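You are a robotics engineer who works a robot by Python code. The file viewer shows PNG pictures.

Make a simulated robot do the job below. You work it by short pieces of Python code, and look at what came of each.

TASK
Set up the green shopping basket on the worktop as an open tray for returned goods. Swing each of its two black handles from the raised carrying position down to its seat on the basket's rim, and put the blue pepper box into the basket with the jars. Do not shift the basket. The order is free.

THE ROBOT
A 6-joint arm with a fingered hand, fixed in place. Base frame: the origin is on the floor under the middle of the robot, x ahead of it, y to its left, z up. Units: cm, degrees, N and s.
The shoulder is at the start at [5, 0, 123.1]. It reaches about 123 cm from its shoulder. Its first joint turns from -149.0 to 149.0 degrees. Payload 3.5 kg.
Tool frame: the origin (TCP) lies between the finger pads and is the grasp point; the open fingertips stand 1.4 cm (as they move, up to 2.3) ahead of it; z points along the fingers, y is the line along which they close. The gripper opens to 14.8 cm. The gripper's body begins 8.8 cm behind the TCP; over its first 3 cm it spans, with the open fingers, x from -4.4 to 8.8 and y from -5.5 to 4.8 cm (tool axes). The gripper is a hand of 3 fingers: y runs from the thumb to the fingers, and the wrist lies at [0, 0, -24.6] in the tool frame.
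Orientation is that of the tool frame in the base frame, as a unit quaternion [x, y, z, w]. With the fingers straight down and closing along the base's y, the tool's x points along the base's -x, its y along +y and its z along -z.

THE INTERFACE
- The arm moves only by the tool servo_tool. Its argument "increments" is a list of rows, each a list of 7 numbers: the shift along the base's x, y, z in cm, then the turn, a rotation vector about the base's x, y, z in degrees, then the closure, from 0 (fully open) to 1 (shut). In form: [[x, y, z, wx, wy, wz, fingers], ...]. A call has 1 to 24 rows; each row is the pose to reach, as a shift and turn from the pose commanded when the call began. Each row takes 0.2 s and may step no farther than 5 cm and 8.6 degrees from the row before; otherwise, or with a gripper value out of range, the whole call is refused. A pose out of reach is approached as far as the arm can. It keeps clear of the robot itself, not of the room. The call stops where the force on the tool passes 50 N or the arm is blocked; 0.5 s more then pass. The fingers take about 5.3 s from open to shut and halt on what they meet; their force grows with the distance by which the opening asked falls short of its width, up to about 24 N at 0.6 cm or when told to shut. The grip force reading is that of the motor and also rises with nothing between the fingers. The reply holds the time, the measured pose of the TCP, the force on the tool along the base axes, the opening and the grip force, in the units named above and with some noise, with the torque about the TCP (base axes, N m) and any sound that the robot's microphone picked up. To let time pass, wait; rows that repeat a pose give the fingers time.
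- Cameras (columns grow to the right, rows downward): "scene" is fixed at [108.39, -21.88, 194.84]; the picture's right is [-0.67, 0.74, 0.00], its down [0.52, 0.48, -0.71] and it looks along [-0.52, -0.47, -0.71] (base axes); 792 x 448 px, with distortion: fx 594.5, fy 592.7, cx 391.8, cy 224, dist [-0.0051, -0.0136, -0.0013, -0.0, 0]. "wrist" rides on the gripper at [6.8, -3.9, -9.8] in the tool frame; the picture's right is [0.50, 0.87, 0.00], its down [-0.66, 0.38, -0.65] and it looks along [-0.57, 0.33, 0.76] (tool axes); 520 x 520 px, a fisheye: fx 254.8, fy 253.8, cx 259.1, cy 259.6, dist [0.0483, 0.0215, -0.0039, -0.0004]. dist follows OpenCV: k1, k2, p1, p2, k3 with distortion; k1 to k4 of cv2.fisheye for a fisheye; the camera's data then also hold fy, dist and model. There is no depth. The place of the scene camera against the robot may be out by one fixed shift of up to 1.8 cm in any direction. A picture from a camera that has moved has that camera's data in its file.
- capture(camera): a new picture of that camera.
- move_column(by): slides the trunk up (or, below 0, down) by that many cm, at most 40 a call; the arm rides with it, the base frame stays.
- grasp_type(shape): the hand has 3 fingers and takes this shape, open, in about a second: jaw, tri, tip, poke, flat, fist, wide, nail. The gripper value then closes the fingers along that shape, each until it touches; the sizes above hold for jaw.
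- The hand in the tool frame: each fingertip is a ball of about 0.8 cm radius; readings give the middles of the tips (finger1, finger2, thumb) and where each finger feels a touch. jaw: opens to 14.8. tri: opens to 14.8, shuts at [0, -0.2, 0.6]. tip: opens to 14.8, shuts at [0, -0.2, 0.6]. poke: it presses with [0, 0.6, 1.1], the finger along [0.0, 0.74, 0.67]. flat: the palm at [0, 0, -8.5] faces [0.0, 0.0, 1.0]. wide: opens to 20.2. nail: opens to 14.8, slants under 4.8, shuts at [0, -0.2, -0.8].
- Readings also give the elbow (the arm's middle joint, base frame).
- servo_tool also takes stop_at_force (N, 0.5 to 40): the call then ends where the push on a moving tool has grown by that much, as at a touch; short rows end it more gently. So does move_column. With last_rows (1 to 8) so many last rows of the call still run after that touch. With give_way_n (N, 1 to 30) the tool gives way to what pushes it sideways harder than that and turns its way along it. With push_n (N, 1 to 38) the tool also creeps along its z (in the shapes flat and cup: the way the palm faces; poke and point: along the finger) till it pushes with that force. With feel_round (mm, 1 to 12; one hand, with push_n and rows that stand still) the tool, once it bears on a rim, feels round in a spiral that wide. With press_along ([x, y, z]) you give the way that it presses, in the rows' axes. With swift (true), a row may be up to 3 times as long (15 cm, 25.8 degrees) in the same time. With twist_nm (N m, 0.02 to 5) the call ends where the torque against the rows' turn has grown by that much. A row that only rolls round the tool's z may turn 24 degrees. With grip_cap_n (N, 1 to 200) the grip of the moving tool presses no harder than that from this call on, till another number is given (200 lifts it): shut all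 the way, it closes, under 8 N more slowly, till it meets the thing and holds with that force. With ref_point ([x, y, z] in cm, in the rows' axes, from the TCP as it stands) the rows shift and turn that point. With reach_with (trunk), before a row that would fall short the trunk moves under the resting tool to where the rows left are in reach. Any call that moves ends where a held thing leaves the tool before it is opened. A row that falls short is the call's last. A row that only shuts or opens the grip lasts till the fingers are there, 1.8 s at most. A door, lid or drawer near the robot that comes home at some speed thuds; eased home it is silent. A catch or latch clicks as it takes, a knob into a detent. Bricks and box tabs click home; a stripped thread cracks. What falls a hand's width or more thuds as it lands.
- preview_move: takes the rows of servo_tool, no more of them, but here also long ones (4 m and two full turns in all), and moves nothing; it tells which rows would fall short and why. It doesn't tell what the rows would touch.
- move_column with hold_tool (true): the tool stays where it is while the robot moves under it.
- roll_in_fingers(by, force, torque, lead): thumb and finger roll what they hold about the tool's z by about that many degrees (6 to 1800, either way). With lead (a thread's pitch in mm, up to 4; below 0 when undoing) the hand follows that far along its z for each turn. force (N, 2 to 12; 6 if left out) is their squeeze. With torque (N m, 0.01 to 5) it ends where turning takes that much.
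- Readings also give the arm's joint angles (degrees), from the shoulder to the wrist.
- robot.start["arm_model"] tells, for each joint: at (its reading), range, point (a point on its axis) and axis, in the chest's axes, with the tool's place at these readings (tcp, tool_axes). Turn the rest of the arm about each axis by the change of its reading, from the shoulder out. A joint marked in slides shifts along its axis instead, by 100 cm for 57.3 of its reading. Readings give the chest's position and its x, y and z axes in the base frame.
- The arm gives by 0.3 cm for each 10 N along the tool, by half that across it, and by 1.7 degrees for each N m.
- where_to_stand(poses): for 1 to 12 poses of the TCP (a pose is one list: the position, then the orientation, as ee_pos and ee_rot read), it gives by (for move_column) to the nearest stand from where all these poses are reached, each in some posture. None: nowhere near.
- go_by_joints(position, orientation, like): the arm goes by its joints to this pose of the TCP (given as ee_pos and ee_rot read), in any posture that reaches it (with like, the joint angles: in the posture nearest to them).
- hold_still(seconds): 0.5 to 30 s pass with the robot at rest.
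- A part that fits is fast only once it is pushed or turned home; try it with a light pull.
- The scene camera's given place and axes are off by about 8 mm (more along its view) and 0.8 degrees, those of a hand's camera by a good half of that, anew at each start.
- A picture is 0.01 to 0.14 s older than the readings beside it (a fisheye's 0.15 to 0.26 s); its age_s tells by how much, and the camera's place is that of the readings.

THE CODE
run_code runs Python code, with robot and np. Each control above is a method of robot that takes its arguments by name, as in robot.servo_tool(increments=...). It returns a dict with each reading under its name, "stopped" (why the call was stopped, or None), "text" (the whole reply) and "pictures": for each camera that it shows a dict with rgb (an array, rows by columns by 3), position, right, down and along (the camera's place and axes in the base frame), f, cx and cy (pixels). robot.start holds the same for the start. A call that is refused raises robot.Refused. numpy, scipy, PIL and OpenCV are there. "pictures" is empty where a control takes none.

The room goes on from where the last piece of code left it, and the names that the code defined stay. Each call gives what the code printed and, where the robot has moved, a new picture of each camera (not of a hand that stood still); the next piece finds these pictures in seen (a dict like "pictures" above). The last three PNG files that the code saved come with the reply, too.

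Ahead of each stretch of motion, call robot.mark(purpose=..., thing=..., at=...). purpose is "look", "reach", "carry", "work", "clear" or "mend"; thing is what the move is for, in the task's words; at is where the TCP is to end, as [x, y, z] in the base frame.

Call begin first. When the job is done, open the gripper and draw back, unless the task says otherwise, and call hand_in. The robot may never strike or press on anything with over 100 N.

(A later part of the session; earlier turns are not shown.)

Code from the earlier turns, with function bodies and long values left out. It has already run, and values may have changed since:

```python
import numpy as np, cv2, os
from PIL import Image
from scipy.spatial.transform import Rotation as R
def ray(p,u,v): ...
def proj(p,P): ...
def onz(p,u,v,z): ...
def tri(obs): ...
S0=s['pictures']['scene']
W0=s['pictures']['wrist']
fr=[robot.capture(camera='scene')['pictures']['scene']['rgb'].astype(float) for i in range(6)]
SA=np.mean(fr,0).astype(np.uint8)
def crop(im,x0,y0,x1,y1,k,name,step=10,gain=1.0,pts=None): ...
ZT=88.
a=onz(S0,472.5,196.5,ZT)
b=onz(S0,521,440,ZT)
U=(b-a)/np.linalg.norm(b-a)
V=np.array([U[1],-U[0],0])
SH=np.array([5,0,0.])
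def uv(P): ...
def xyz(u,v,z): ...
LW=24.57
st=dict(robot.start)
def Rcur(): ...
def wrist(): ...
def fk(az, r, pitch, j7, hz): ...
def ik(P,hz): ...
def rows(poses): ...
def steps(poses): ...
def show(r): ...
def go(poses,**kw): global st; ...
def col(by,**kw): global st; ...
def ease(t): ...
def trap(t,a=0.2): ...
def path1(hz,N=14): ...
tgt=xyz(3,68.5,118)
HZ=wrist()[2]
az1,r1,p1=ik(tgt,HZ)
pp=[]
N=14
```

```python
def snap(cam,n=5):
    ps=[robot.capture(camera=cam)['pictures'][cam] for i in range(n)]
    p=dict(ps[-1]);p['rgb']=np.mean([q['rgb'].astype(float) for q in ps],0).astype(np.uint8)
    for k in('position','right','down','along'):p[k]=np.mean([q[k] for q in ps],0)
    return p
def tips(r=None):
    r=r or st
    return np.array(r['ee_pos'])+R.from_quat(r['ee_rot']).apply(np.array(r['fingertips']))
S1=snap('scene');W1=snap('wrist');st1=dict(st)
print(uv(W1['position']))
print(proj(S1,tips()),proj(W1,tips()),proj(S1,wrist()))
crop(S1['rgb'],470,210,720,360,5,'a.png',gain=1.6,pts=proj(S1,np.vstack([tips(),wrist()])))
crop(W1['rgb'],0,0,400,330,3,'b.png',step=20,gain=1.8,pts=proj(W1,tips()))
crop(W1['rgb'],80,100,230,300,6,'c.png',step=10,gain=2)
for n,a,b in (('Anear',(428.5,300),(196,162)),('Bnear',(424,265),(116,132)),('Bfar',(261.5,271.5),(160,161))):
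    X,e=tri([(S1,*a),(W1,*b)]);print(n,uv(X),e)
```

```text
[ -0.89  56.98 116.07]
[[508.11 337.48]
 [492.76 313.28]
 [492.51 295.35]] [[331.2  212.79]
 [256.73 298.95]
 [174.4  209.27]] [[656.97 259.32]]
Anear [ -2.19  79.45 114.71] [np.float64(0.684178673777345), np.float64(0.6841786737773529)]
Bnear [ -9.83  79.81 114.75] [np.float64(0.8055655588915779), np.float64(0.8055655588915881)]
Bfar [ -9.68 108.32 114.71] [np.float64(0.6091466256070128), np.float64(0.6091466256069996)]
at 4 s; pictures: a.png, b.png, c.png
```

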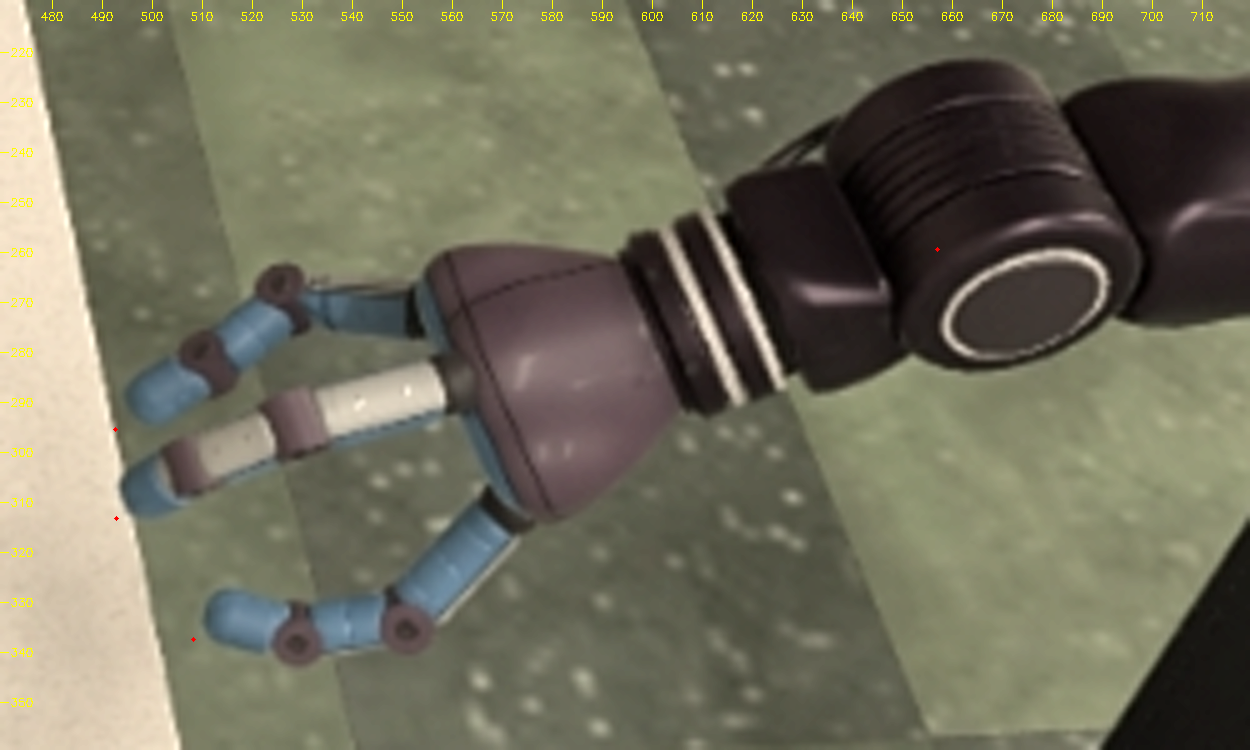

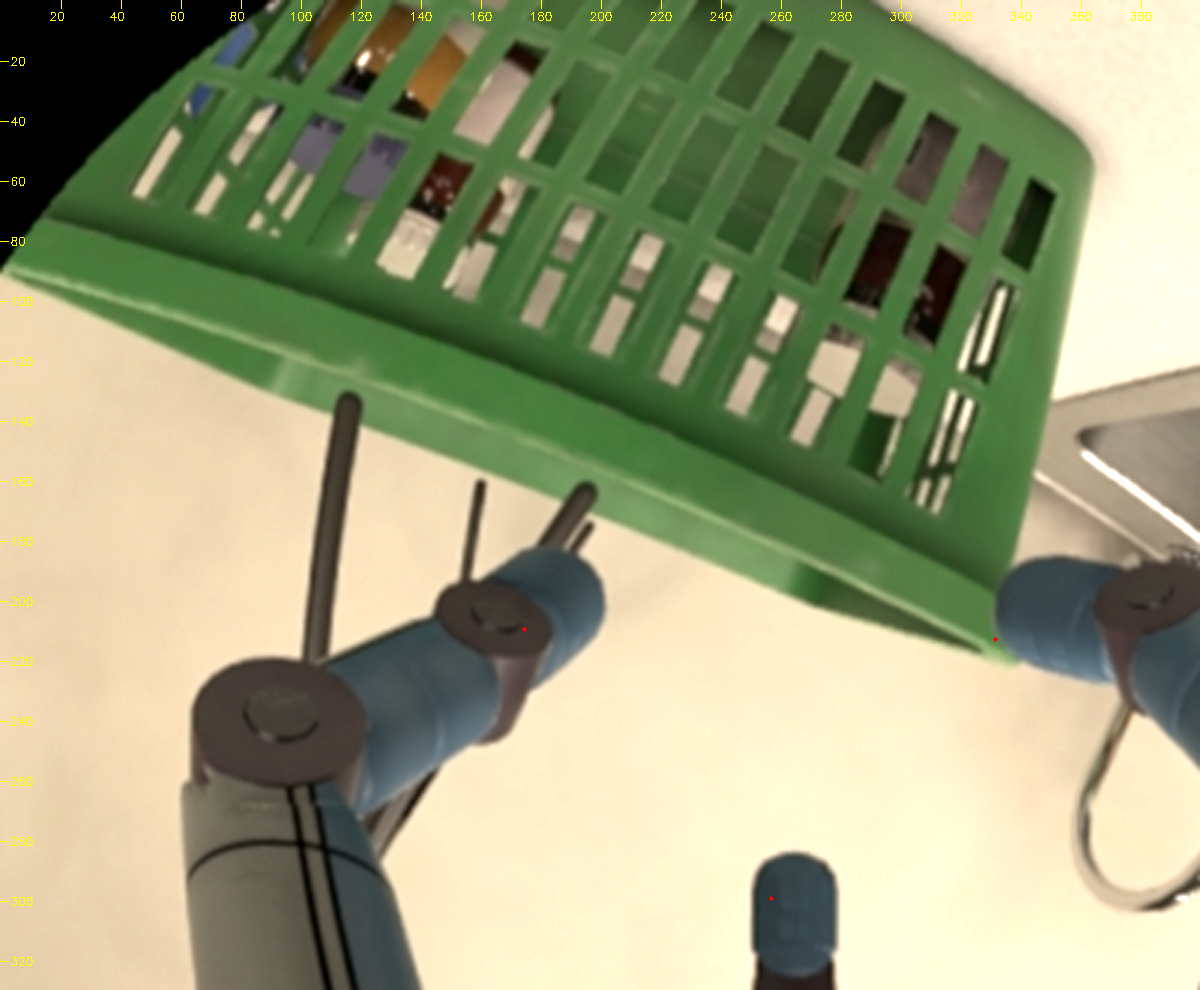

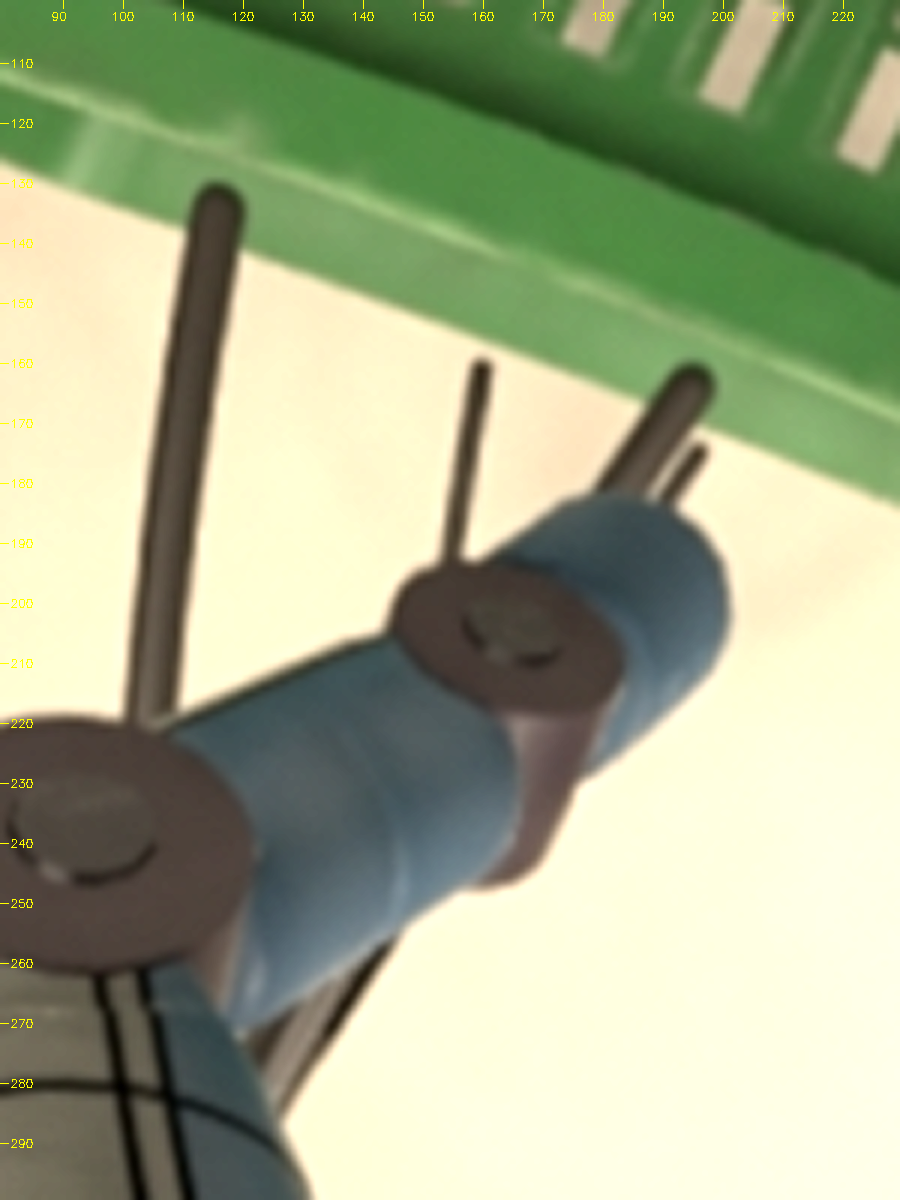

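```python
def tile(items,k,h,name,gain=1.8,ncol=3):
    out=[]
    for im,(u,v),rad in items:
        x0=int(round(u))-h;y0=int(round(v))-h
        pad=cv2.copyMakeBorder(im,h,h,h,h,cv2.BORDER_CONSTANT)
        c=cv2.resize(pad[y0+h:y0+3*h,x0+h:x0+3*h],None,fx=k,fy=k,interpolation=cv2.INTER_CUBIC)
        c=np.clip(c.astype(float)*gain,0,255).astype(np.uint8).copy()
        C=(int((u-x0+.5)*k),int((v-y0+.5)*k))
        if rad:cv2.circle(c,C,int(rad*k),(255,255,0),1)
        cv2.circle(c,C,2,(255,0,0),-1);cv2.putText(c,f'{u:.1f},{v:.1f}',(4,14),0,0.5,(255,0,0),1)
        out.append(c)
    while len(out)%ncol:out.append(out[0]*0)
    Image.fromarray(np.vstack([np.hstack(out[i:i+ncol]) for i in range(0,len(out),ncol)])).save(name)
t0=[(420,174),(263.5,332),(113,169.5)];t1=[(351,204.5),(264.5,297.5),(182,200.5)]
tile([(W0['rgb'],q,r_) for q,r_ in zip(t0,(18,12.3,18))]+[(W1['rgb'],q,r_) for q,r_ in zip(t1,(19.5,14,19.5))],6,32,'a.png')
ts1=[(516,333),(499.5,307.5),(500,289)]
tile([(S1['rgb'],q,5.5) for q in ts1]+[(S1['rgb'],q,2.3) for q in ((428,298.5),(423.8,263.3),(255.8,306),(261,270.3))]+[(W1['rgb'],q,r_) for q,r_ in (((194.5,164.5),4.3),((115.7,134.3),4.3),((195.8,174.7),1.8),((159.8,161),1.8))],12,14,'b.png',ncol=4)
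```

```text
at 4 s; pictures: a.png, b.png
```

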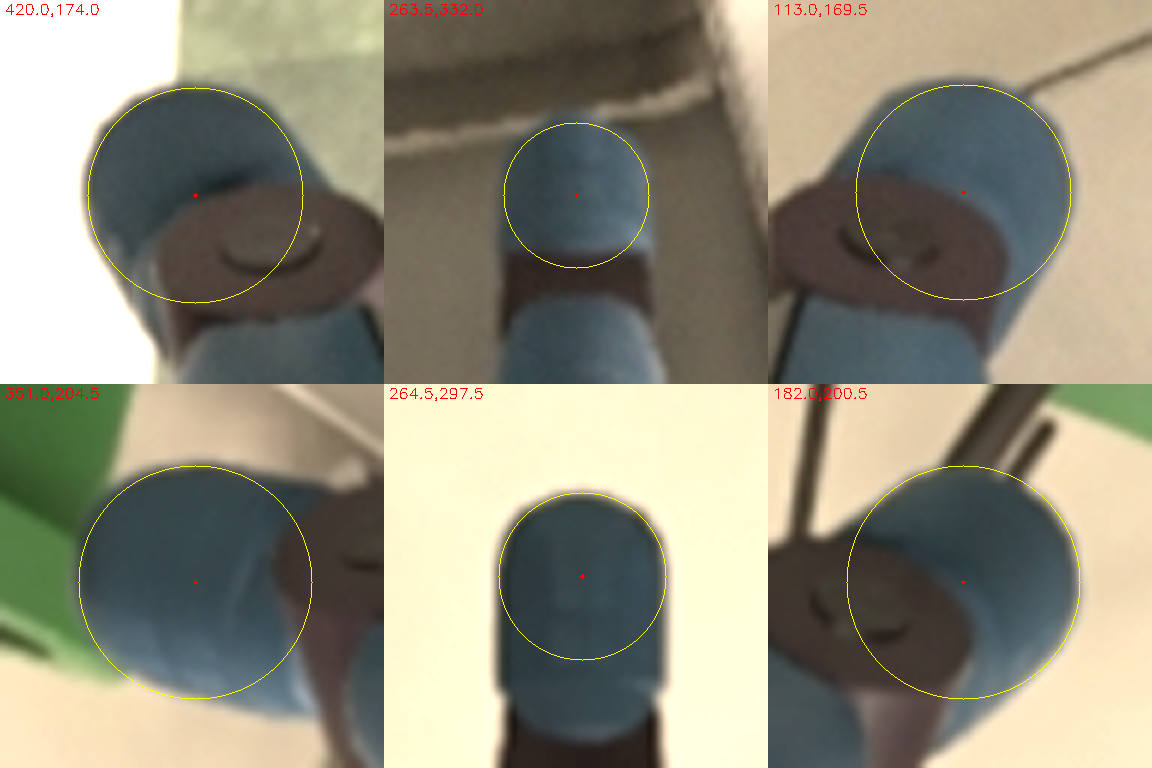

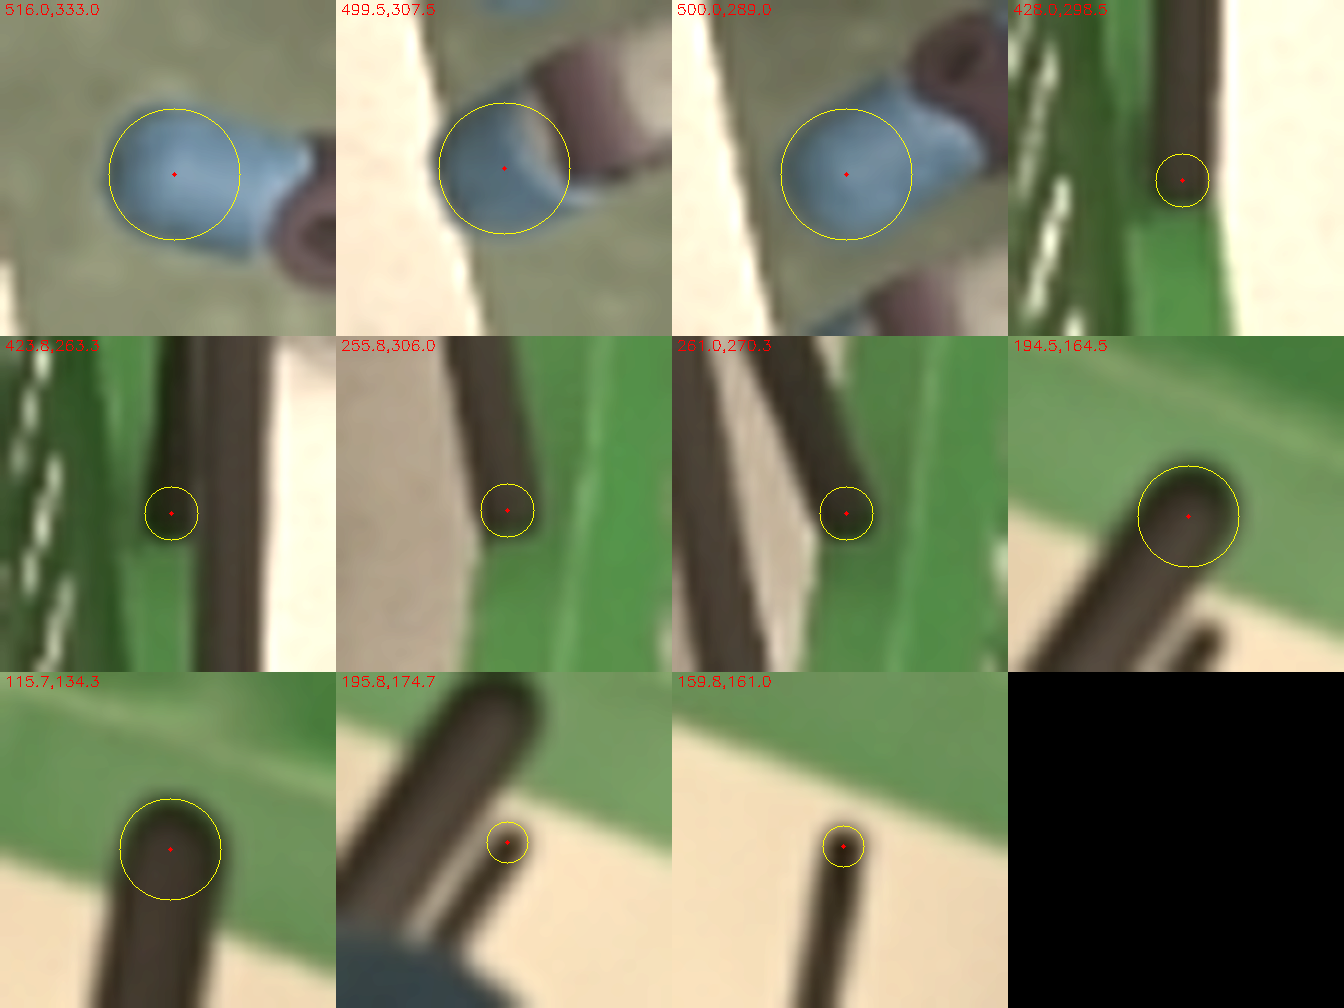

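```python
from scipy.optimize import least_squares
c=robot.capture(camera='wrist');print(c['text'])
def corrS(p,x):
    q=dict(p);Rr=R.from_rotvec(x[3:6],degrees=True);q['position']=np.array(p['position'])+x[:3]
    for k in('right','down','along'):q[k]=Rr.apply(np.array(p[k]))
    return q
def corrW(p,x):
    q=dict(p);M=np.stack([p['right'],p['down'],p['along']],1);q['position']=np.array(p['position'])+M@x[:3]
    M2=M@R.from_rotvec(x[3:6],degrees=True).as_matrix()
    for i,k in enumerate(('right','down','along')):q[k]=M2[:,i]
    return q
if 'fingertips' in c: st1=c
known=[]  # (cam kind, pic, 3D, px, sigma)
for P,q in zip(tips(robot.start),[(419.7,173.5),(263.5,330.8),(113,169)]):known.append(('w',W0,P,q,2.))
for P,q in zip(tips(st1),t1):known.append(('w',W1,P,q,2.))
for P,q in zip(tips(st1),ts1):known.append(('s',S1,P,q,.7))
obs={'An':[('s',S1,(428.2,298.8)),('w',W1,(194.5,164.2))],'Bn':[('s',S1,(424,263.4)),('w',W1,(115.7,134.3))],
     'Af':[('s',S1,(255.8,306.2)),('w',W1,(195.6,175))],'Bf':[('s',S1,(260.9,270.4)),('w',W1,(159.8,161.2))]}
def BA():
    global XS,XW,PT
    names=list(obs);x0=np.concatenate([np.zeros(12)]+[tri([(p,*q) for k,p,q in obs[n]])[0] for n in names])
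    def f(x):
        cc=lambda k,p:corrS(p,x[:6]) if k=='s' else corrW(p,x[6:12])
        e=[x[:3]/1.0,x[3:6]/.5,x[6:9]/.35,x[9:12]/.35]
        for k,p,P,q,sg in known:e.append((proj(cc(k,p),P)[0]-q)/sg)
        for i,n in enumerate(names):
            for k,p,q in obs[n]:e.append((proj(cc(k,p),x[12+3*i:15+3*i])[0]-q)/.7)
        return np.concatenate(e)
    o=least_squares(f,x0,loss='soft_l1',f_scale=2);x=o.x;XS=x[:6];XW=x[6:12];sd=np.sqrt(np.diag(np.linalg.inv(o.jac.T@o.jac)))
    print('S',XS,'W',XW);print('res',o.fun[12:].round(1))
    PT={n:x[12+3*i:15+3*i] for i,n in enumerate(names)}
    for i,n in enumerate(names):print(n,uv(PT[n]),sd[12+3*i:15+3*i])
BA()
Sc=corrS(S1,XS);Wc=corrW(W1,XW)
um=np.mean([uv(PT[n])[0] for n in PT]);zp=np.mean([PT[n][2] for n in PT])
for z in (128,130,132):print(z,uv(onz(Sc,336,218,z)))
for z in (zp-1.5,zp-1,zp-.5):print(z,'ends',uv(onz(Sc,345,402,z)),uv(onz(Sc,345,202.5,z)),'near side',uv(onz(Sc,435,340,z)),uv(onz(Sc,427,340,z)))
for z in (88,90,92,94):print(z,uv(onz(Sc,472.5,196.5,z)),uv(onz(Sc,521,440,z)),[uv(onz(corrW(W0,XW),*q,z)) for q in ((416,60),(405,270))],'bottom',uv(onz(Sc,350,441.5,z)),uv(onz(Sc,348,290.5,z+.4)))
```

```text
taken
S [-0.27 -0.52 -1.02 -0.06 -0.62  0.15] W [-0.51  0.22  0.27  0.13  0.18 -0.16]
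res [ 1.3 -1.7  0.4 -0.7  0.5 -0.7 -4.1  1.9 -0.  -0.5  0.4  1.4 -0.4 -1.5
  1.  -0.  -0.4  0.6  0.   0.3 -0.2  0.  -0.2  1.1 -0.5  0.2 -0.  -0.5
  0.5 -0.1  0.  -0.1  0.1 -0. ]
An [ -2.    80.62 114.86] [0.15 0.15 0.1 ]
Bn [ -9.67  80.78 114.83] [0.14 0.21 0.12]
Af [ -1.9  109.11 114.68] [0.34 0.39 0.26]
Bf [ -9.54 109.16 114.73] [0.32 0.44 0.26]
128 [ -8.54  95.09 128.  ]
130 [ -6.51  94.88 130.  ]
132 [ -4.49  94.67 132.  ]
113.27589199326475 ends [ 15.2   94.17 113.28] [-27.7   95.   113.28] near side [  5.    80.03 113.28] [  4.95  81.31 113.28]
113.77589199326475 ends [ 15.47  94.14 113.78] [-27.16  94.95 113.78] near side [  5.33  80.08 113.78] [  5.27  81.35 113.78]
114.27589199326475 ends [ 15.73  94.1  114.28] [-26.63  94.91 114.28] near side [  5.66  80.13 114.28] [  5.6   81.39 114.28]
88 [-55.4   63.86  88.  ] [10.71 63.57 88.  ] [array([27.68, 62.46, 88.  ]), array([49.94, 62.11, 88.  ])] bottom [ 9.74 94.99 88.  ] [-25.25  95.87  88.4 ]
90 [-53.25  64.32  90.  ] [11.61 64.04 90.  ] [array([27.63, 63.65, 90.  ]), array([47.69, 63.33, 90.  ])] bottom [10.65 94.86 90.  ] [-23.67  95.73  90.4 ]
92 [-51.11  64.78  92.  ] [12.5 64.5 92. ] [array([27.57, 64.83, 92.  ]), array([45.44, 64.55, 92.  ])] bottom [11.56 94.73 92.  ] [-22.09  95.58  92.4 ]
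94 [-48.97  65.24  94.  ] [13.39 64.97 94.  ] [array([27.52, 66.02, 94.  ]), array([43.19, 65.77, 94.  ])] bottom [12.47 94.6  94.  ] [-20.52  95.44  94.4 ]
at 4 s; pictures: none, as the robot has not moved
```

```python
def onv(p,u_,v_,vv):
    o,d=ray(p,u_,v_);return o+d*(vv-(o-SH)@V)/(d@V)
print('rim top edge',[uv(onv(Wc,*q,80.1)) for q in ((160,139.5),(100,118.5),(220,164))])
Z=np.array([0,0,1.])
def hpose(piv,sg,phi,rho,depth,yoff,back=0.,dz=0.,roll_phi=None):
    d=sg*np.sin(np.radians(phi))*U+np.cos(np.radians(phi))*Z
    rp=phi if roll_phi is None else roll_phi
    dr=sg*np.sin(np.radians(rp))*U+np.cos(np.radians(rp))*Z
    Pr=piv+rho*d-back*V+dz*Z;P=Pr.copy()
    for i in range(6):
        az,r_,p=ik(P,HZ);_,Q0=fk(az,r_,p,0,HZ);M=Q0.as_matrix()
        j7=np.degrees(np.arctan2(-dr@M[:,1],-dr@M[:,0]))
        if j7>90:j7-=360
        j7=max(j7,-167)
        _,Q=fk(az,r_,p,j7,HZ);P=Pr+Q.apply([0,yoff,depth])
    az,r_,p=ik(P,HZ)
    return np.array([az,r_,p,j7])
def qcur():
    az,r_,p=ik(np.array(st['ee_pos']),HZ);_,Q0=fk(az,r_,p,0,HZ);M=Q0.as_matrix();x=Rcur().as_matrix()[:,0]
    j7=np.degrees(np.arctan2(x@M[:,1],x@M[:,0]))
    return np.array([az,r_,p,j7-360 if j7>175 else j7])
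HZ=129.17
q0=qcur();q1=hpose(PT['An'],1,-12,8.3,0.4,0.6,back=4.5);print(q0,q1)
pp=[];N=8
for i in range(1,N+1):
    t=trap(i/N,.25);q=q0+(q1-q0)*np.array([t,t**1.5,t,t]);pp.append((*fk(*q,HZ),0.5+0.25*i/N))
print(steps(pp),uv(pp[-1][0]))
robot.mark(purpose='reach',thing='black handle nearer the sink',at=[float(x) for x in pp[-1][0]])
r=go(pp)
S2=snap('scene');W2=snap('wrist');st2=dict(st)
def rod(piv,sg,phi,L=16.2):return np.array([piv+t*(sg*np.sin(np.radians(phi))*U+np.cos(np.radians(phi))*Z) for t in np.arange(0,L,1.)])
mp=np.vstack([rod(PT['An'],1,-12),rod(PT['Bn'],-1,-12),rod(PT['Af'],1,-12),rod(PT['Bf'],-1,-12),tips()])
crop(W2['rgb'],60,0,460,440,2.5,'a.png',step=20,gain=1.7,pts=proj(corrW(W2,XW),mp))
crop(S2['rgb'],380,180,580,330,6,'b.png',gain=1.6,pts=proj(corrS(S2,XS),mp))
```

```text
rim top edge [array([ -5.57,  80.1 , 113.99]), array([-11.31,  80.1 , 114.02]), array([  0.06,  80.1 , 114.03])]
[-43.16  46.7   26.96 -85.97] [-47.94  52.85  14.53 -77.65]
(np.float64(2.083509619148607), np.float64(2.782535721525239)) [ -3.16  76.57 123.  ]
stopped None | t 6.7 tcp uv [ -2.98  76.8  122.94] F [0.4, 0.2, -0.2] T [0.02, 0.04, -0.02] w 3.57 gf 0.1 
 joints [47.6, 0.0, 1.9, 3.2, -2.0, -14.4, -75.7] chest [-0.07, 0.01, 128.98] tips [[1.85, 1.06, 0.51], [-1.84, 1.05, 0.54], [-0.02, -2.47, 0.51]]
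   joints allow a turn about the tool's z of [250.0, -90.0]
at 7 s; pictures: scene, wrist, a.png, b.png
```

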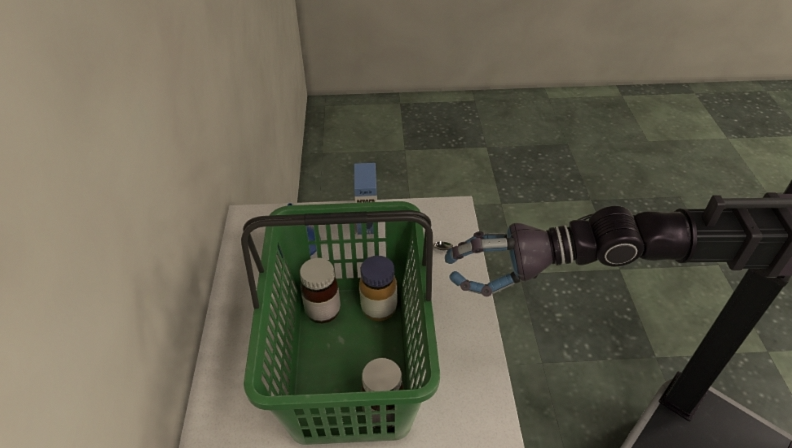

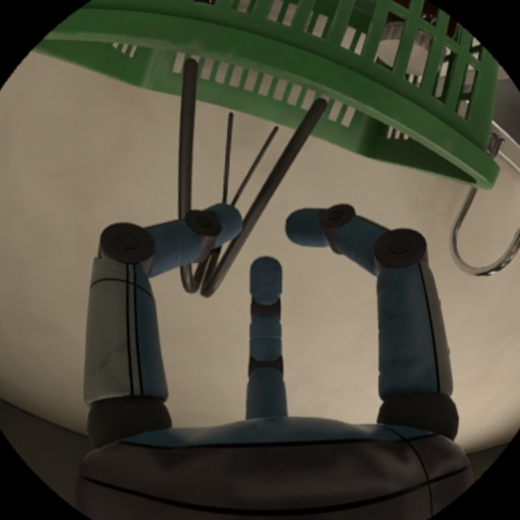

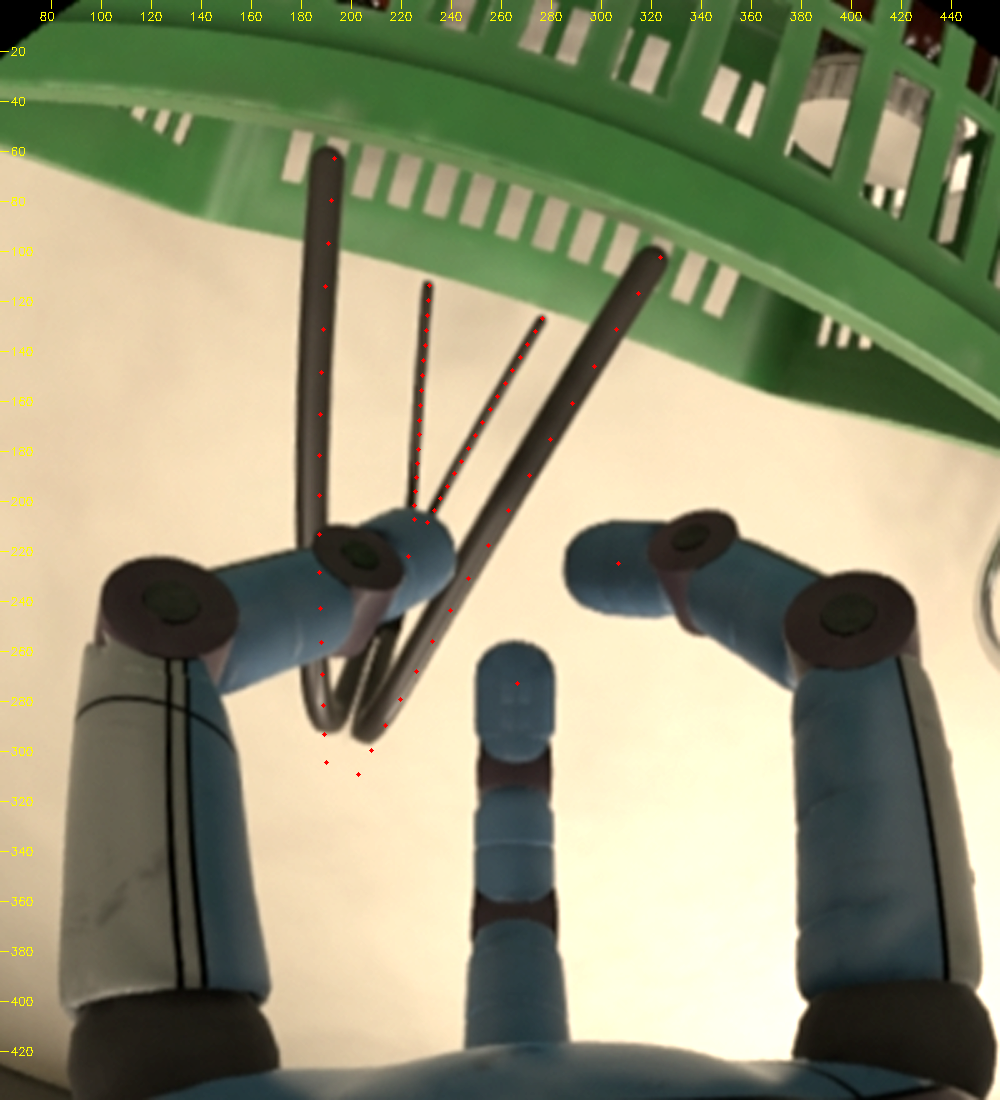

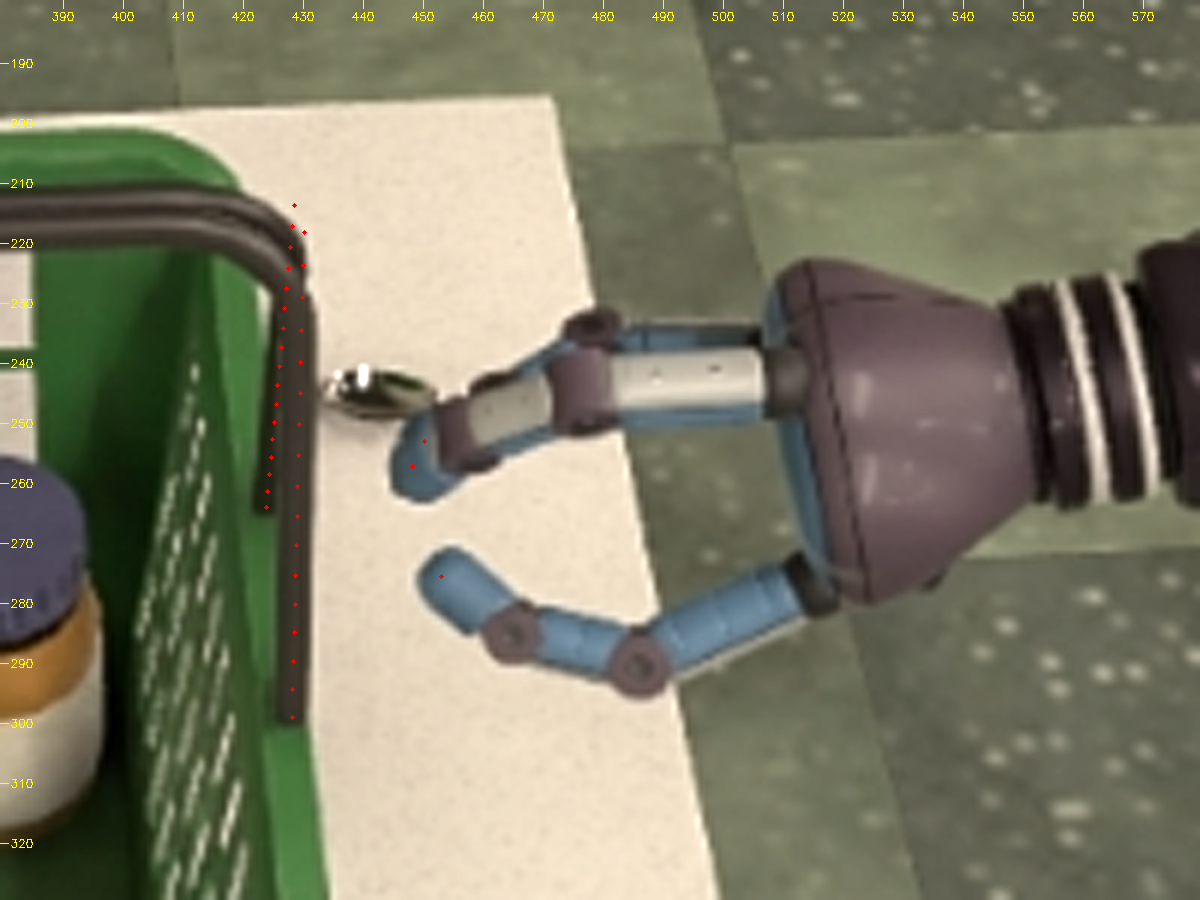

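```python
for i in range(3):
    p=robot.capture(camera='wrist')['pictures']['wrist'];print(p['position'],p['along']*100)
print(st['text'])
for n,q in (('An',(321,103.3)),('Bn',(190.7,63.8)),('Af',(276,127.3)),('Bf',(231,113.8))):obs[n].append(('w',W2,q))
for P,q in zip(tips(st2),[(304.5,227),(265.5,271.5),(223,222)]):known.append(('w',W2,P,q,2.))
for P,q in zip(tips(st2)[:2],[(454.5,276),(450,257.5)]):known.append(('s',S2,P,q,.9))
BA()
Wc=corrW(W2,XW)
vA=uv(PT['An'])[1]
print([uv(onv(Wc,*q,vA)) for q in ((321,103.3),(262,200),(226,266))],[uv(onv(Wc,*q,vA+.15)) for q in ((190.7,63.8),(184,200))])
print('rim',[uv(onv(Wc,*q,vA-.6)) for q in ((200,48.5),(260,65),(320,89))])
```

```text
[ 47.28 -50.08 117.99] [ 74.03 -52.92  41.46]
[ 47.28 -50.08 117.99] [ 74.03 -52.92  41.46]
[ 47.28 -50.08 117.99] [ 74.03 -52.92  41.46]
time_s: 6.7
ee_pos: [56.63, -56.94, 122.94]
ee_rot: [0.398, 0.683, -0.19, 0.583]
ft_force: [0.4, 0.2, -0.2]
torque: [0.02, 0.04, -0.02]
gripper_width: 3.57
gripper_force: 0.1
shape: jaw
fingertips: [[1.85, 1.06, 0.51], [-1.84, 1.05, 0.54], [-0.02, -2.47, 0.51]]
joint angles: [47.6, 0.0, 1.9, 3.2, -2.0, -14.4, -75.7]
elbow: [33.86, -31.95, 129.09]
joints allow a turn about the tool's z of: [250.0, -90.0]
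trunk travel left (down, up): [-80.6, 16.4]
chest position: [-0.07, 0.01, 128.98]
chest axes: [[1.0, 0.0, 0.0], [0.0, 1.0, 0.0], [0.0, 0.0, 1.0]]
S [ 0.42 -0.28 -0.23 -0.08 -0.58  0.13] W [-0.44  0.24  0.17  0.18  0.04 -0.19]
res [ 0.5 -1.5  0.2 -0.9  0.8 -0.4 -4.9  2.  -0.3 -0.6  0.3  1.6 -0.  -1.9
  1.7 -0.   0.2  0.9  0.5 -0.9  0.3  0.5 -0.2  0.2 -0.6  0.  -0.9  0.4
 -0.2  0.3 -0.5  0.2  0.2 -0.1 -0.3  0.9 -1.1  0.1  0.4 -0.  -0.  -0.7
  0.6 -0.1  0.1 -0.1  0.  -0.1  0.3 -0.  -0.1  0. ]
An [ -2.06  80.83 114.83] [0.12 0.1  0.07]
Bn [ -9.86  80.97 114.79] [0.1  0.15 0.08]
Af [ -2.   109.62 114.64] [0.26 0.24 0.2 ]
Bf [ -9.72 109.67 114.67] [0.25 0.28 0.19]
[array([ -2.06,  80.83, 114.84]), array([ -3.53,  80.83, 121.51]), array([ -4.5 ,  80.83, 126.57])] [array([ -9.88,  80.98, 114.79]), array([ -8.22,  80.98, 122.88])]
rim [array([ -9.41,  80.23, 114.  ]), array([ -6.01,  80.23, 114.07]), array([ -2.5 ,  80.23, 114.23])]
at 7 s; pictures: none, as the robot has not moved
```

```python
HZ=129.1
Pt,Qt,_=pp[-1]
cmd=[0.5*(Pt+np.array(st['ee_pos'])),R.from_quat([Qt.as_quat(),st['ee_rot']]).mean()]
def rows(poses):
    p0,r0=cmd
    return [[*map(float,P-p0),*map(float,(Q*r0.inv()).as_rotvec(degrees=True)),float(g)] for P,Q,g in poses]
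def go(poses,**kw):
    global st,cmd
    r=robot.servo_tool(increments=rows(poses),**kw);st=r;show(r)
    if r['stopped'] is None:
        cmd=[poses[-1][0],poses[-1][1]];print(' err',uv(r['ee_pos'])-uv(cmd[0]),(Rcur()*cmd[1].inv()).as_rotvec(degrees=True))
    else: cmd=[np.array(r['ee_pos']),Rcur()];print(r['text'])
    return r
def col(by,**kw):
    global st,cmd
    r=robot.move_column(by=by,**kw);st=r;show(r)
    cmd=[np.array(r['ee_pos']),Rcur()] if r['stopped'] else [cmd[0]+by*Z,cmd[1]]
    return r
A=PT['An'];B=PT['Bn']
pp=[(*fk(*hpose(A,1,-12.3,8.3,0.4,0.68,back=b),HZ),0.75) for b in (3.7,2.5,1.3,0.4,0)]
robot.mark(purpose='reach',thing='black handle nearer the sink',at=[float(x) for x in pp[-1][0]])
r=go(pp,stop_at_force=4,grip_cap_n=4)
if r['stopped'] is None:
    pp=[(*fk(*hpose(A,1,ph,8.3+1.0*(ph+12)/47,0.4,0.62),HZ),min(0.8,0.75+0.05*(ph+12)/20)) for ph in (-9,-3,3.5,10,16.5,23,29.5,35)]
    print(steps(pp))
    robot.mark(purpose='work',thing='black handle nearer the sink',at=[float(x) for x in pp[-1][0]])
    r=go(pp,stop_at_force=4)
def look(phA,phB,n=3):
    S=snap('scene',n);W=snap('wrist',n)
    mp=np.vstack([rod(PT['An'],1,phA),rod(PT['Bn'],-1,phB),rod(PT['Af'],1,phA),rod(PT['Bf'],-1,phB),tips()])
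    crop(W['rgb'],0,0,520,440,2.2,'a.png',step=20,gain=1.7,pts=proj(corrW(W,XW),mp))
    crop(S['rgb'],230,170,540,448,4,'b.png',gain=1.6,pts=proj(corrS(S,XS),mp))
    return S,W
S3,W3=look(35,-12)
```

```text
stopped None | t 9.0 tcp uv [ -3.24  81.24 123.01] F [0.0, -0.3, 1.4] T [-0.02, -0.02, 0.0] w 3.61 gf 0.1 
 joints [47.9, 0.0, 3.2, 4.5, 1.4, -14.6, -78.7] chest [0.01, -0.14, 129.1] tips [[2.29, 1.25, 0.57], [-2.36, 1.29, 0.64], [-0.07, -2.56, 0.65]]
   joints allow a turn about the tool's z of [250.0, -90.0]
 err [-0.06 -0.04  0.02] [0.26 0.08 0.17]
(np.float64(1.0387026885707697), np.float64(6.927047061815221))
stopped None | t 12.4 tcp uv [  3.82  81.16 121.97] F [-0.4, 0.5, -0.2] T [0.01, 0.0, -0.02] w 3.01 gf 0.0 
 joints [43.0, 0.0, 3.3, 4.5, 0.7, -16.6, -126.7] chest [-0.06, -0.06, 129.0] tips [[1.91, 1.12, 0.55], [-1.87, 1.09, 0.61], [-0.07, -2.32, 0.65]]
   joints allow a turn about the tool's z of [300.0, -40.0]
 err [ 0.03  0.07 -0.02] [-0.15 -0.1   0.12]
at 12 s; pictures: scene, wrist, a.png, b.png
```

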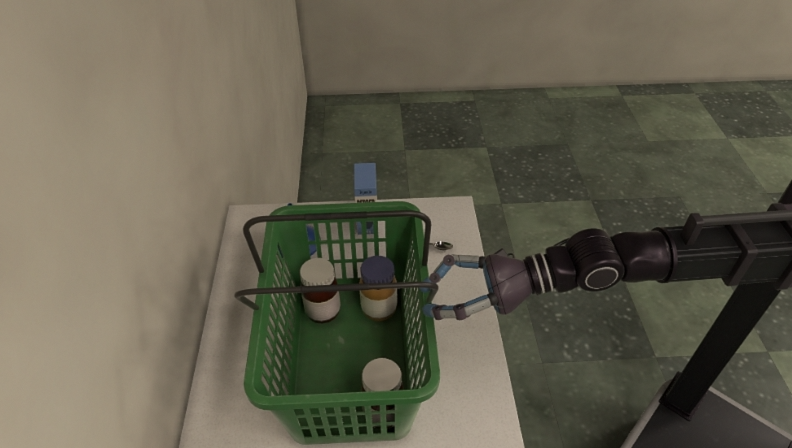

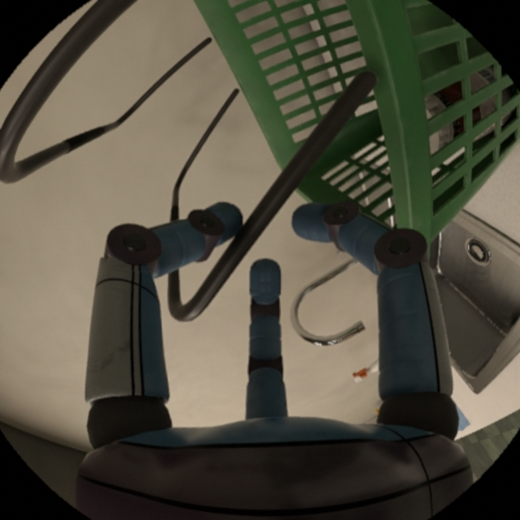

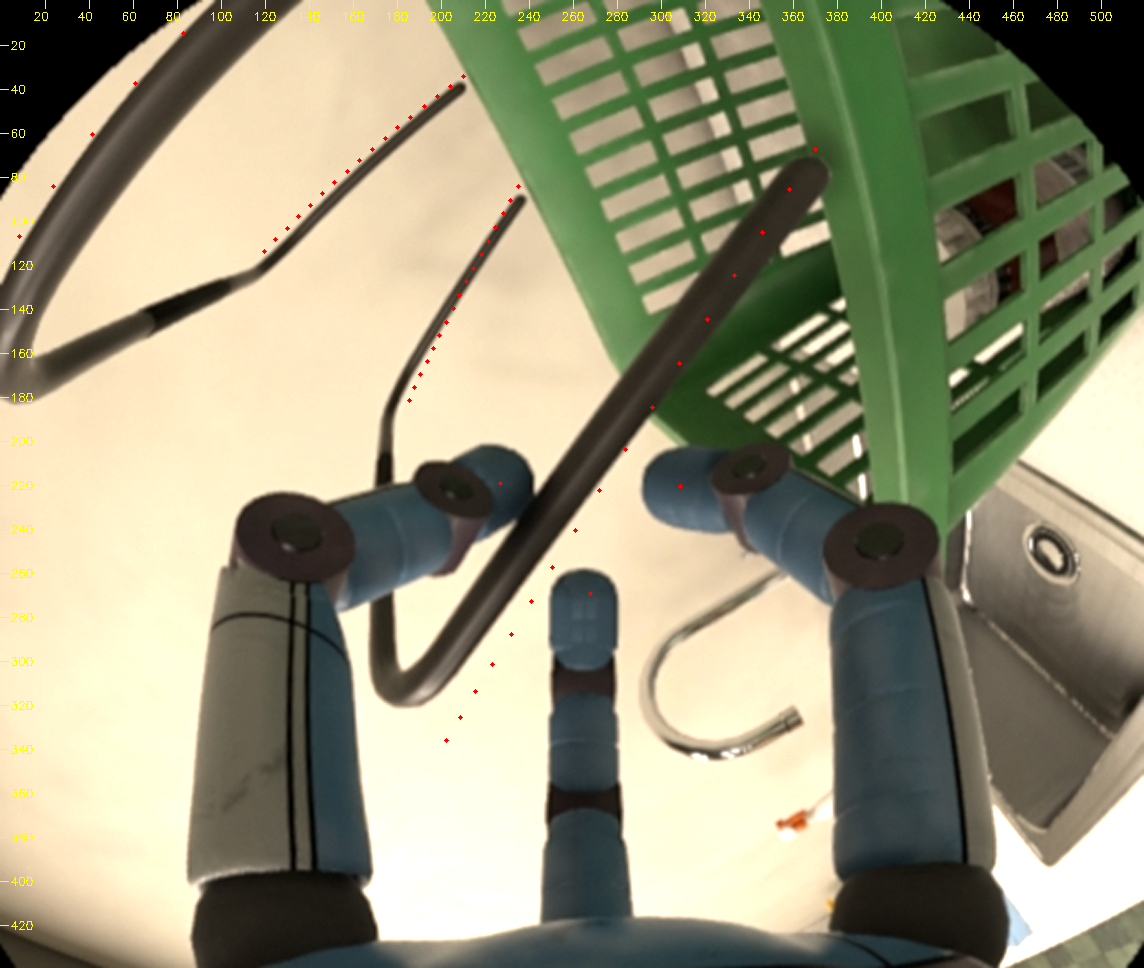

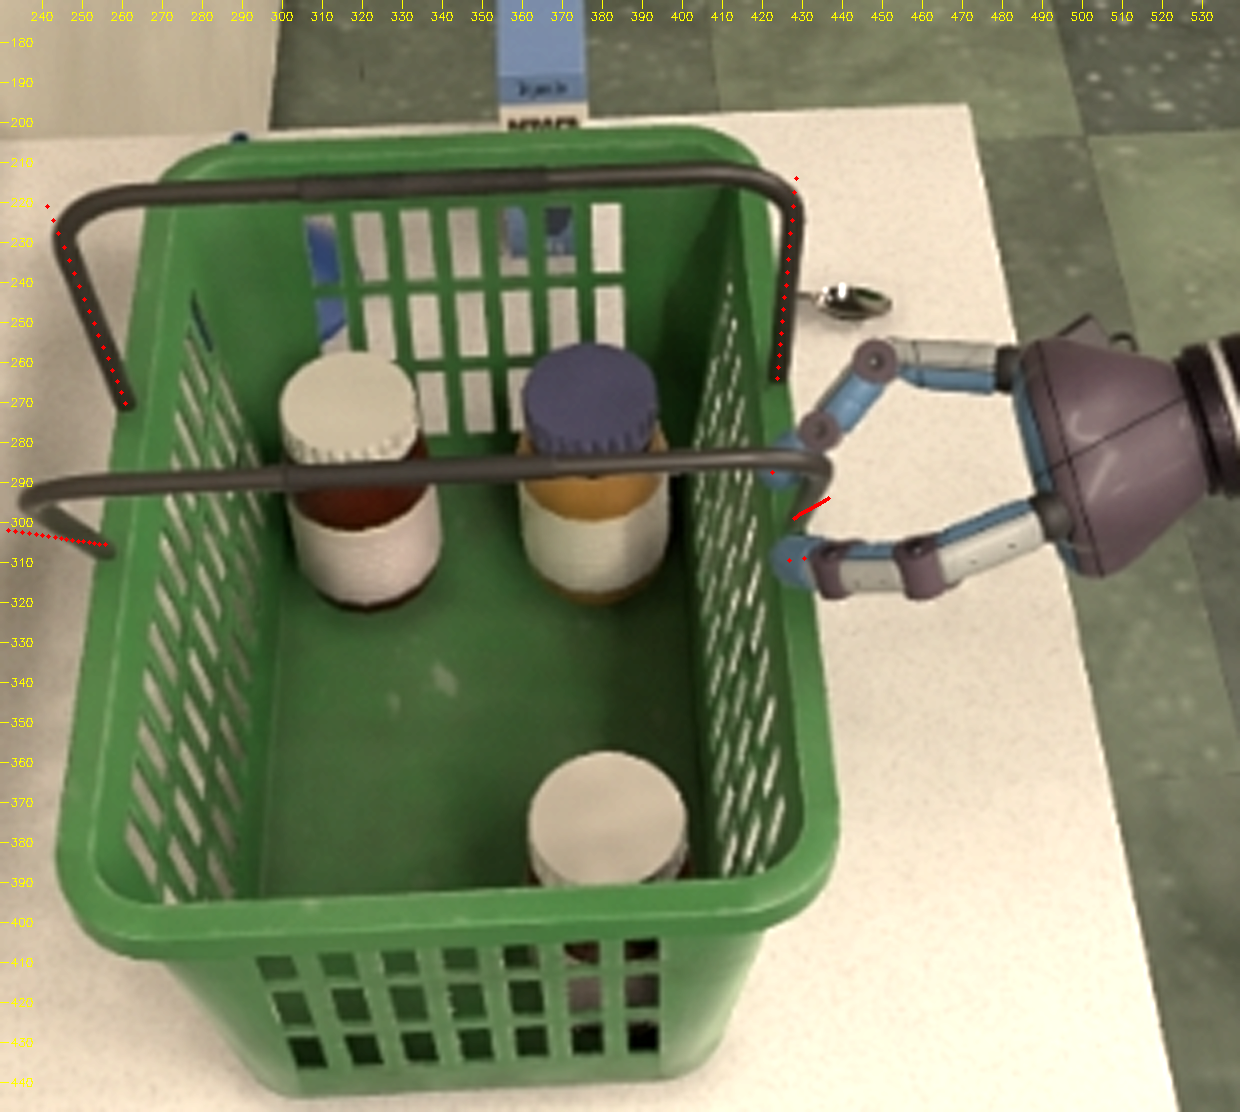

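```python
print([uv(t) for t in tips()])
def tipsg(g):
    r_=np.interp(g,[0,.5,.75,.8,1],[8.2,4.45,2.62,2.25,.8])
    return np.array([[.866*r_,.5*r_,.6],[-.866*r_,.5*r_,.6],[0,-r_,.6]])
def tpose(T,loc,j7):
    P=T.copy()
    for i in range(8):
        az,r_,p=ik(P,HZ);_,Q=fk(az,r_,p,j7,HZ);P=T-Q.apply(loc)
    return np.array([*ik(P,HZ),j7])
def pusher(piv,sg,phi,rho,dv):
    d=sg*np.sin(np.radians(phi))*U+np.cos(np.radians(phi))*Z;n=sg*np.cos(np.radians(phi))*U-np.sin(np.radians(phi))*Z
    return piv+rho*d-1.2*n+dv*V
pp=[(*fk(*hpose(A,1,ph,9.3+1.2*(ph-35)/37,0.4-0.15*(ph-35)/37,0.62),HZ),0.8) for ph in (40,46.5,53,59.5,66,72)]
for ph,dv,g in ((74,1.35,.8),(78,0.8,.78),(82,0.4,.75),(85.5,0.2,.72),(88,0.15,.7),(89.7,.15,.7),(91,.15,.7),(92,.15,.7)):
    pp.append((*fk(*tpose(pusher(A,1,ph,10.6,dv),tipsg(g)[2],-167),HZ),g))
print(steps(pp))
for P,Q,g in pp:print(*[uv(t) for t in P+Q.apply(tipsg(g))])
print(robot.preview_move(increments=rows(pp))['text'])
```

```text
[array([  3.6 ,  81.07, 119.7 ]), array([  5.84,  81.9 , 122.63]), array([  2.04,  82.28, 123.14])]
(np.float64(1.1535832356290259), np.float64(6.887680746835008))
[  4.07  80.96 119.29] [  6.67  81.72 122.09] [  2.86  82.16 122.8 ]
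[  4.71  80.89 118.72] [  7.63  81.57 121.21] [  3.94  82.2  122.31]
[  5.29  80.81 118.06] [  8.49  81.4  120.21] [  4.98  82.24 121.67]
[  5.81  80.74 117.32] [  9.24  81.23 119.11] [  5.95  82.29 120.89]
[  6.26  80.68 116.5 ] [  9.87  81.03 117.92] [  6.83  82.33 119.98]
[  6.61  80.63 115.67] [ 10.34  80.85 116.76] [  7.56  82.36 119.03]
[  6.49  80.51 115.64] [ 10.31  80.55 116.41] [  7.8   82.18 118.91]
[  6.64  79.74 114.8 ] [ 10.71  79.79 115.6 ] [  8.06  81.63 118.21]
[  6.7   79.02 113.86] [ 11.15  79.1  114.72] [  8.27  81.23 117.5 ]
[  6.69  78.5  113.02] [ 11.52  78.6  113.92] [  8.42  81.03 116.86]
[  6.66  78.22 112.44] [ 11.74  78.34 113.37] [  8.49  80.98 116.4 ]
[  6.69  78.16 112.16] [ 11.78  78.3  113.09] [  8.54  80.98 116.09]
[  6.71  78.12 111.96] [ 11.8   78.26 112.87] [  8.56  80.98 115.85]
[  6.72  78.09 111.8 ] [ 11.81  78.24 112.71] [  8.58  80.98 115.66]
every row is in reach
fingertips at the last pose, as now bent (base frame): [[65.1, -50.8, 112.2], [67.8, -48.2, 112.9], [67.6, -51.4, 115.1]]
at 12 s; pictures: scene, wrist
```

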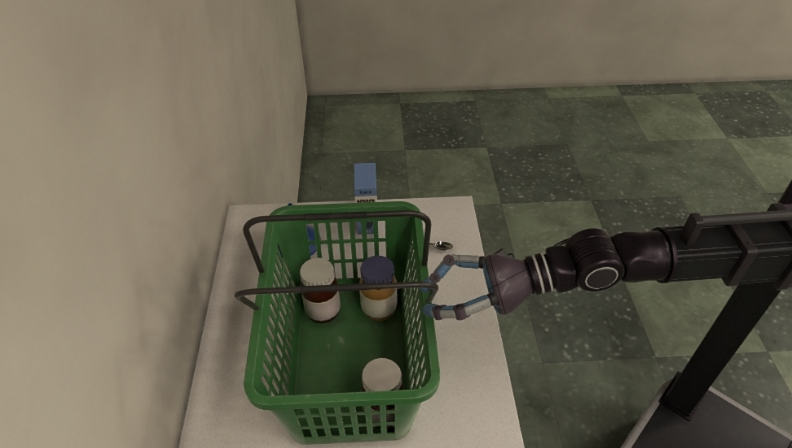

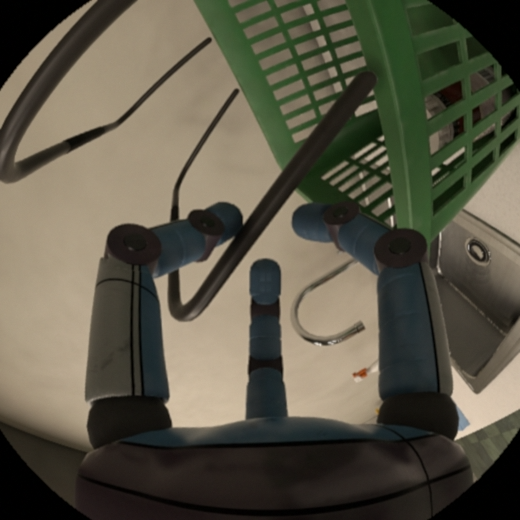

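```python
pp=[]
for ph,rho,dv,g,j7 in ((37,9.4,1.05,.8,-131),(43,9.6,.75,.8,-137),(50,9.8,.6,.8,-144),(57,10,.55,.8,-151),(64,10.2,.5,.8,-158),(70.5,10.4,.4,.8,-164),(76.5,10.6,.25,.78,-167),(81.5,10.6,.15,.75,-167),(85.5,10.6,.1,.72,-167),(88,10.6,.1,.7,-167),(89.3,10.6,.1,.7,-167)):
    pp.append((*fk(*tpose(pusher(A,1,ph,rho,dv),tipsg(g)[2],j7),HZ),g))
print(steps(pp))
for P,Q,g in pp[4:]:print(*[uv(t) for t in P+Q.apply(tipsg(g))])
robot.mark(purpose='work',thing='black handle nearer the sink',at=[float(x) for x in pp[-1][0]])
r=go(pp,stop_at_force=3.5)
print([uv(t) for t in tips()])
S4,W4=look(90,-12);st4=dict(st)
```

```text
(np.float64(1.197843545911575), np.float64(7.597377746859033))
[  5.9   79.76 116.88] [  9.55  80.05 118.21] [  6.58  81.33 120.38]
[  6.24  79.59 116.08] [ 10.01  79.72 117.03] [  7.34  81.23 119.44]
[  6.55  79.23 115.04] [ 10.63  79.27 115.85] [  7.97  81.08 118.47]
[  6.67  78.79 113.94] [ 11.13  78.86 114.8 ] [  8.25  80.98 117.59]
[  6.68  78.4  113.02] [ 11.52  78.5  113.92] [  8.42  80.93 116.86]
[  6.66  78.17 112.44] [ 11.74  78.29 113.37] [  8.49  80.93 116.4 ]
[  6.69  78.13 112.23] [ 11.77  78.26 113.15] [  8.53  80.93 116.16]
stopped None | t 16.9 tcp uv [  9.02  78.56 114.22] F [-0.7, 0.0, -0.3] T [-0.02, 0.01, -0.02] w 4.44 gf 0.0 
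 joints [39.0, 0.0, 3.8, 5.0, -0.1, -37.2, -166.6] chest [0.05, 0.06, 129.15] tips [[2.55, 1.45, 0.52], [-2.63, 1.45, 0.63], [-0.01, -3.02, 0.61]]
   joints allow a turn about the tool's z of [340.0, 0.0]
 err [ 0.08 -0.07  0.01] [ 0.08 -0.19 -0.18]
[array([  6.79,  78.02, 112.32]), array([ 11.89,  78.25, 113.19]), array([  8.59,  80.89, 116.19])]
at 17 s; pictures: scene, wrist, a.png, b.png
```

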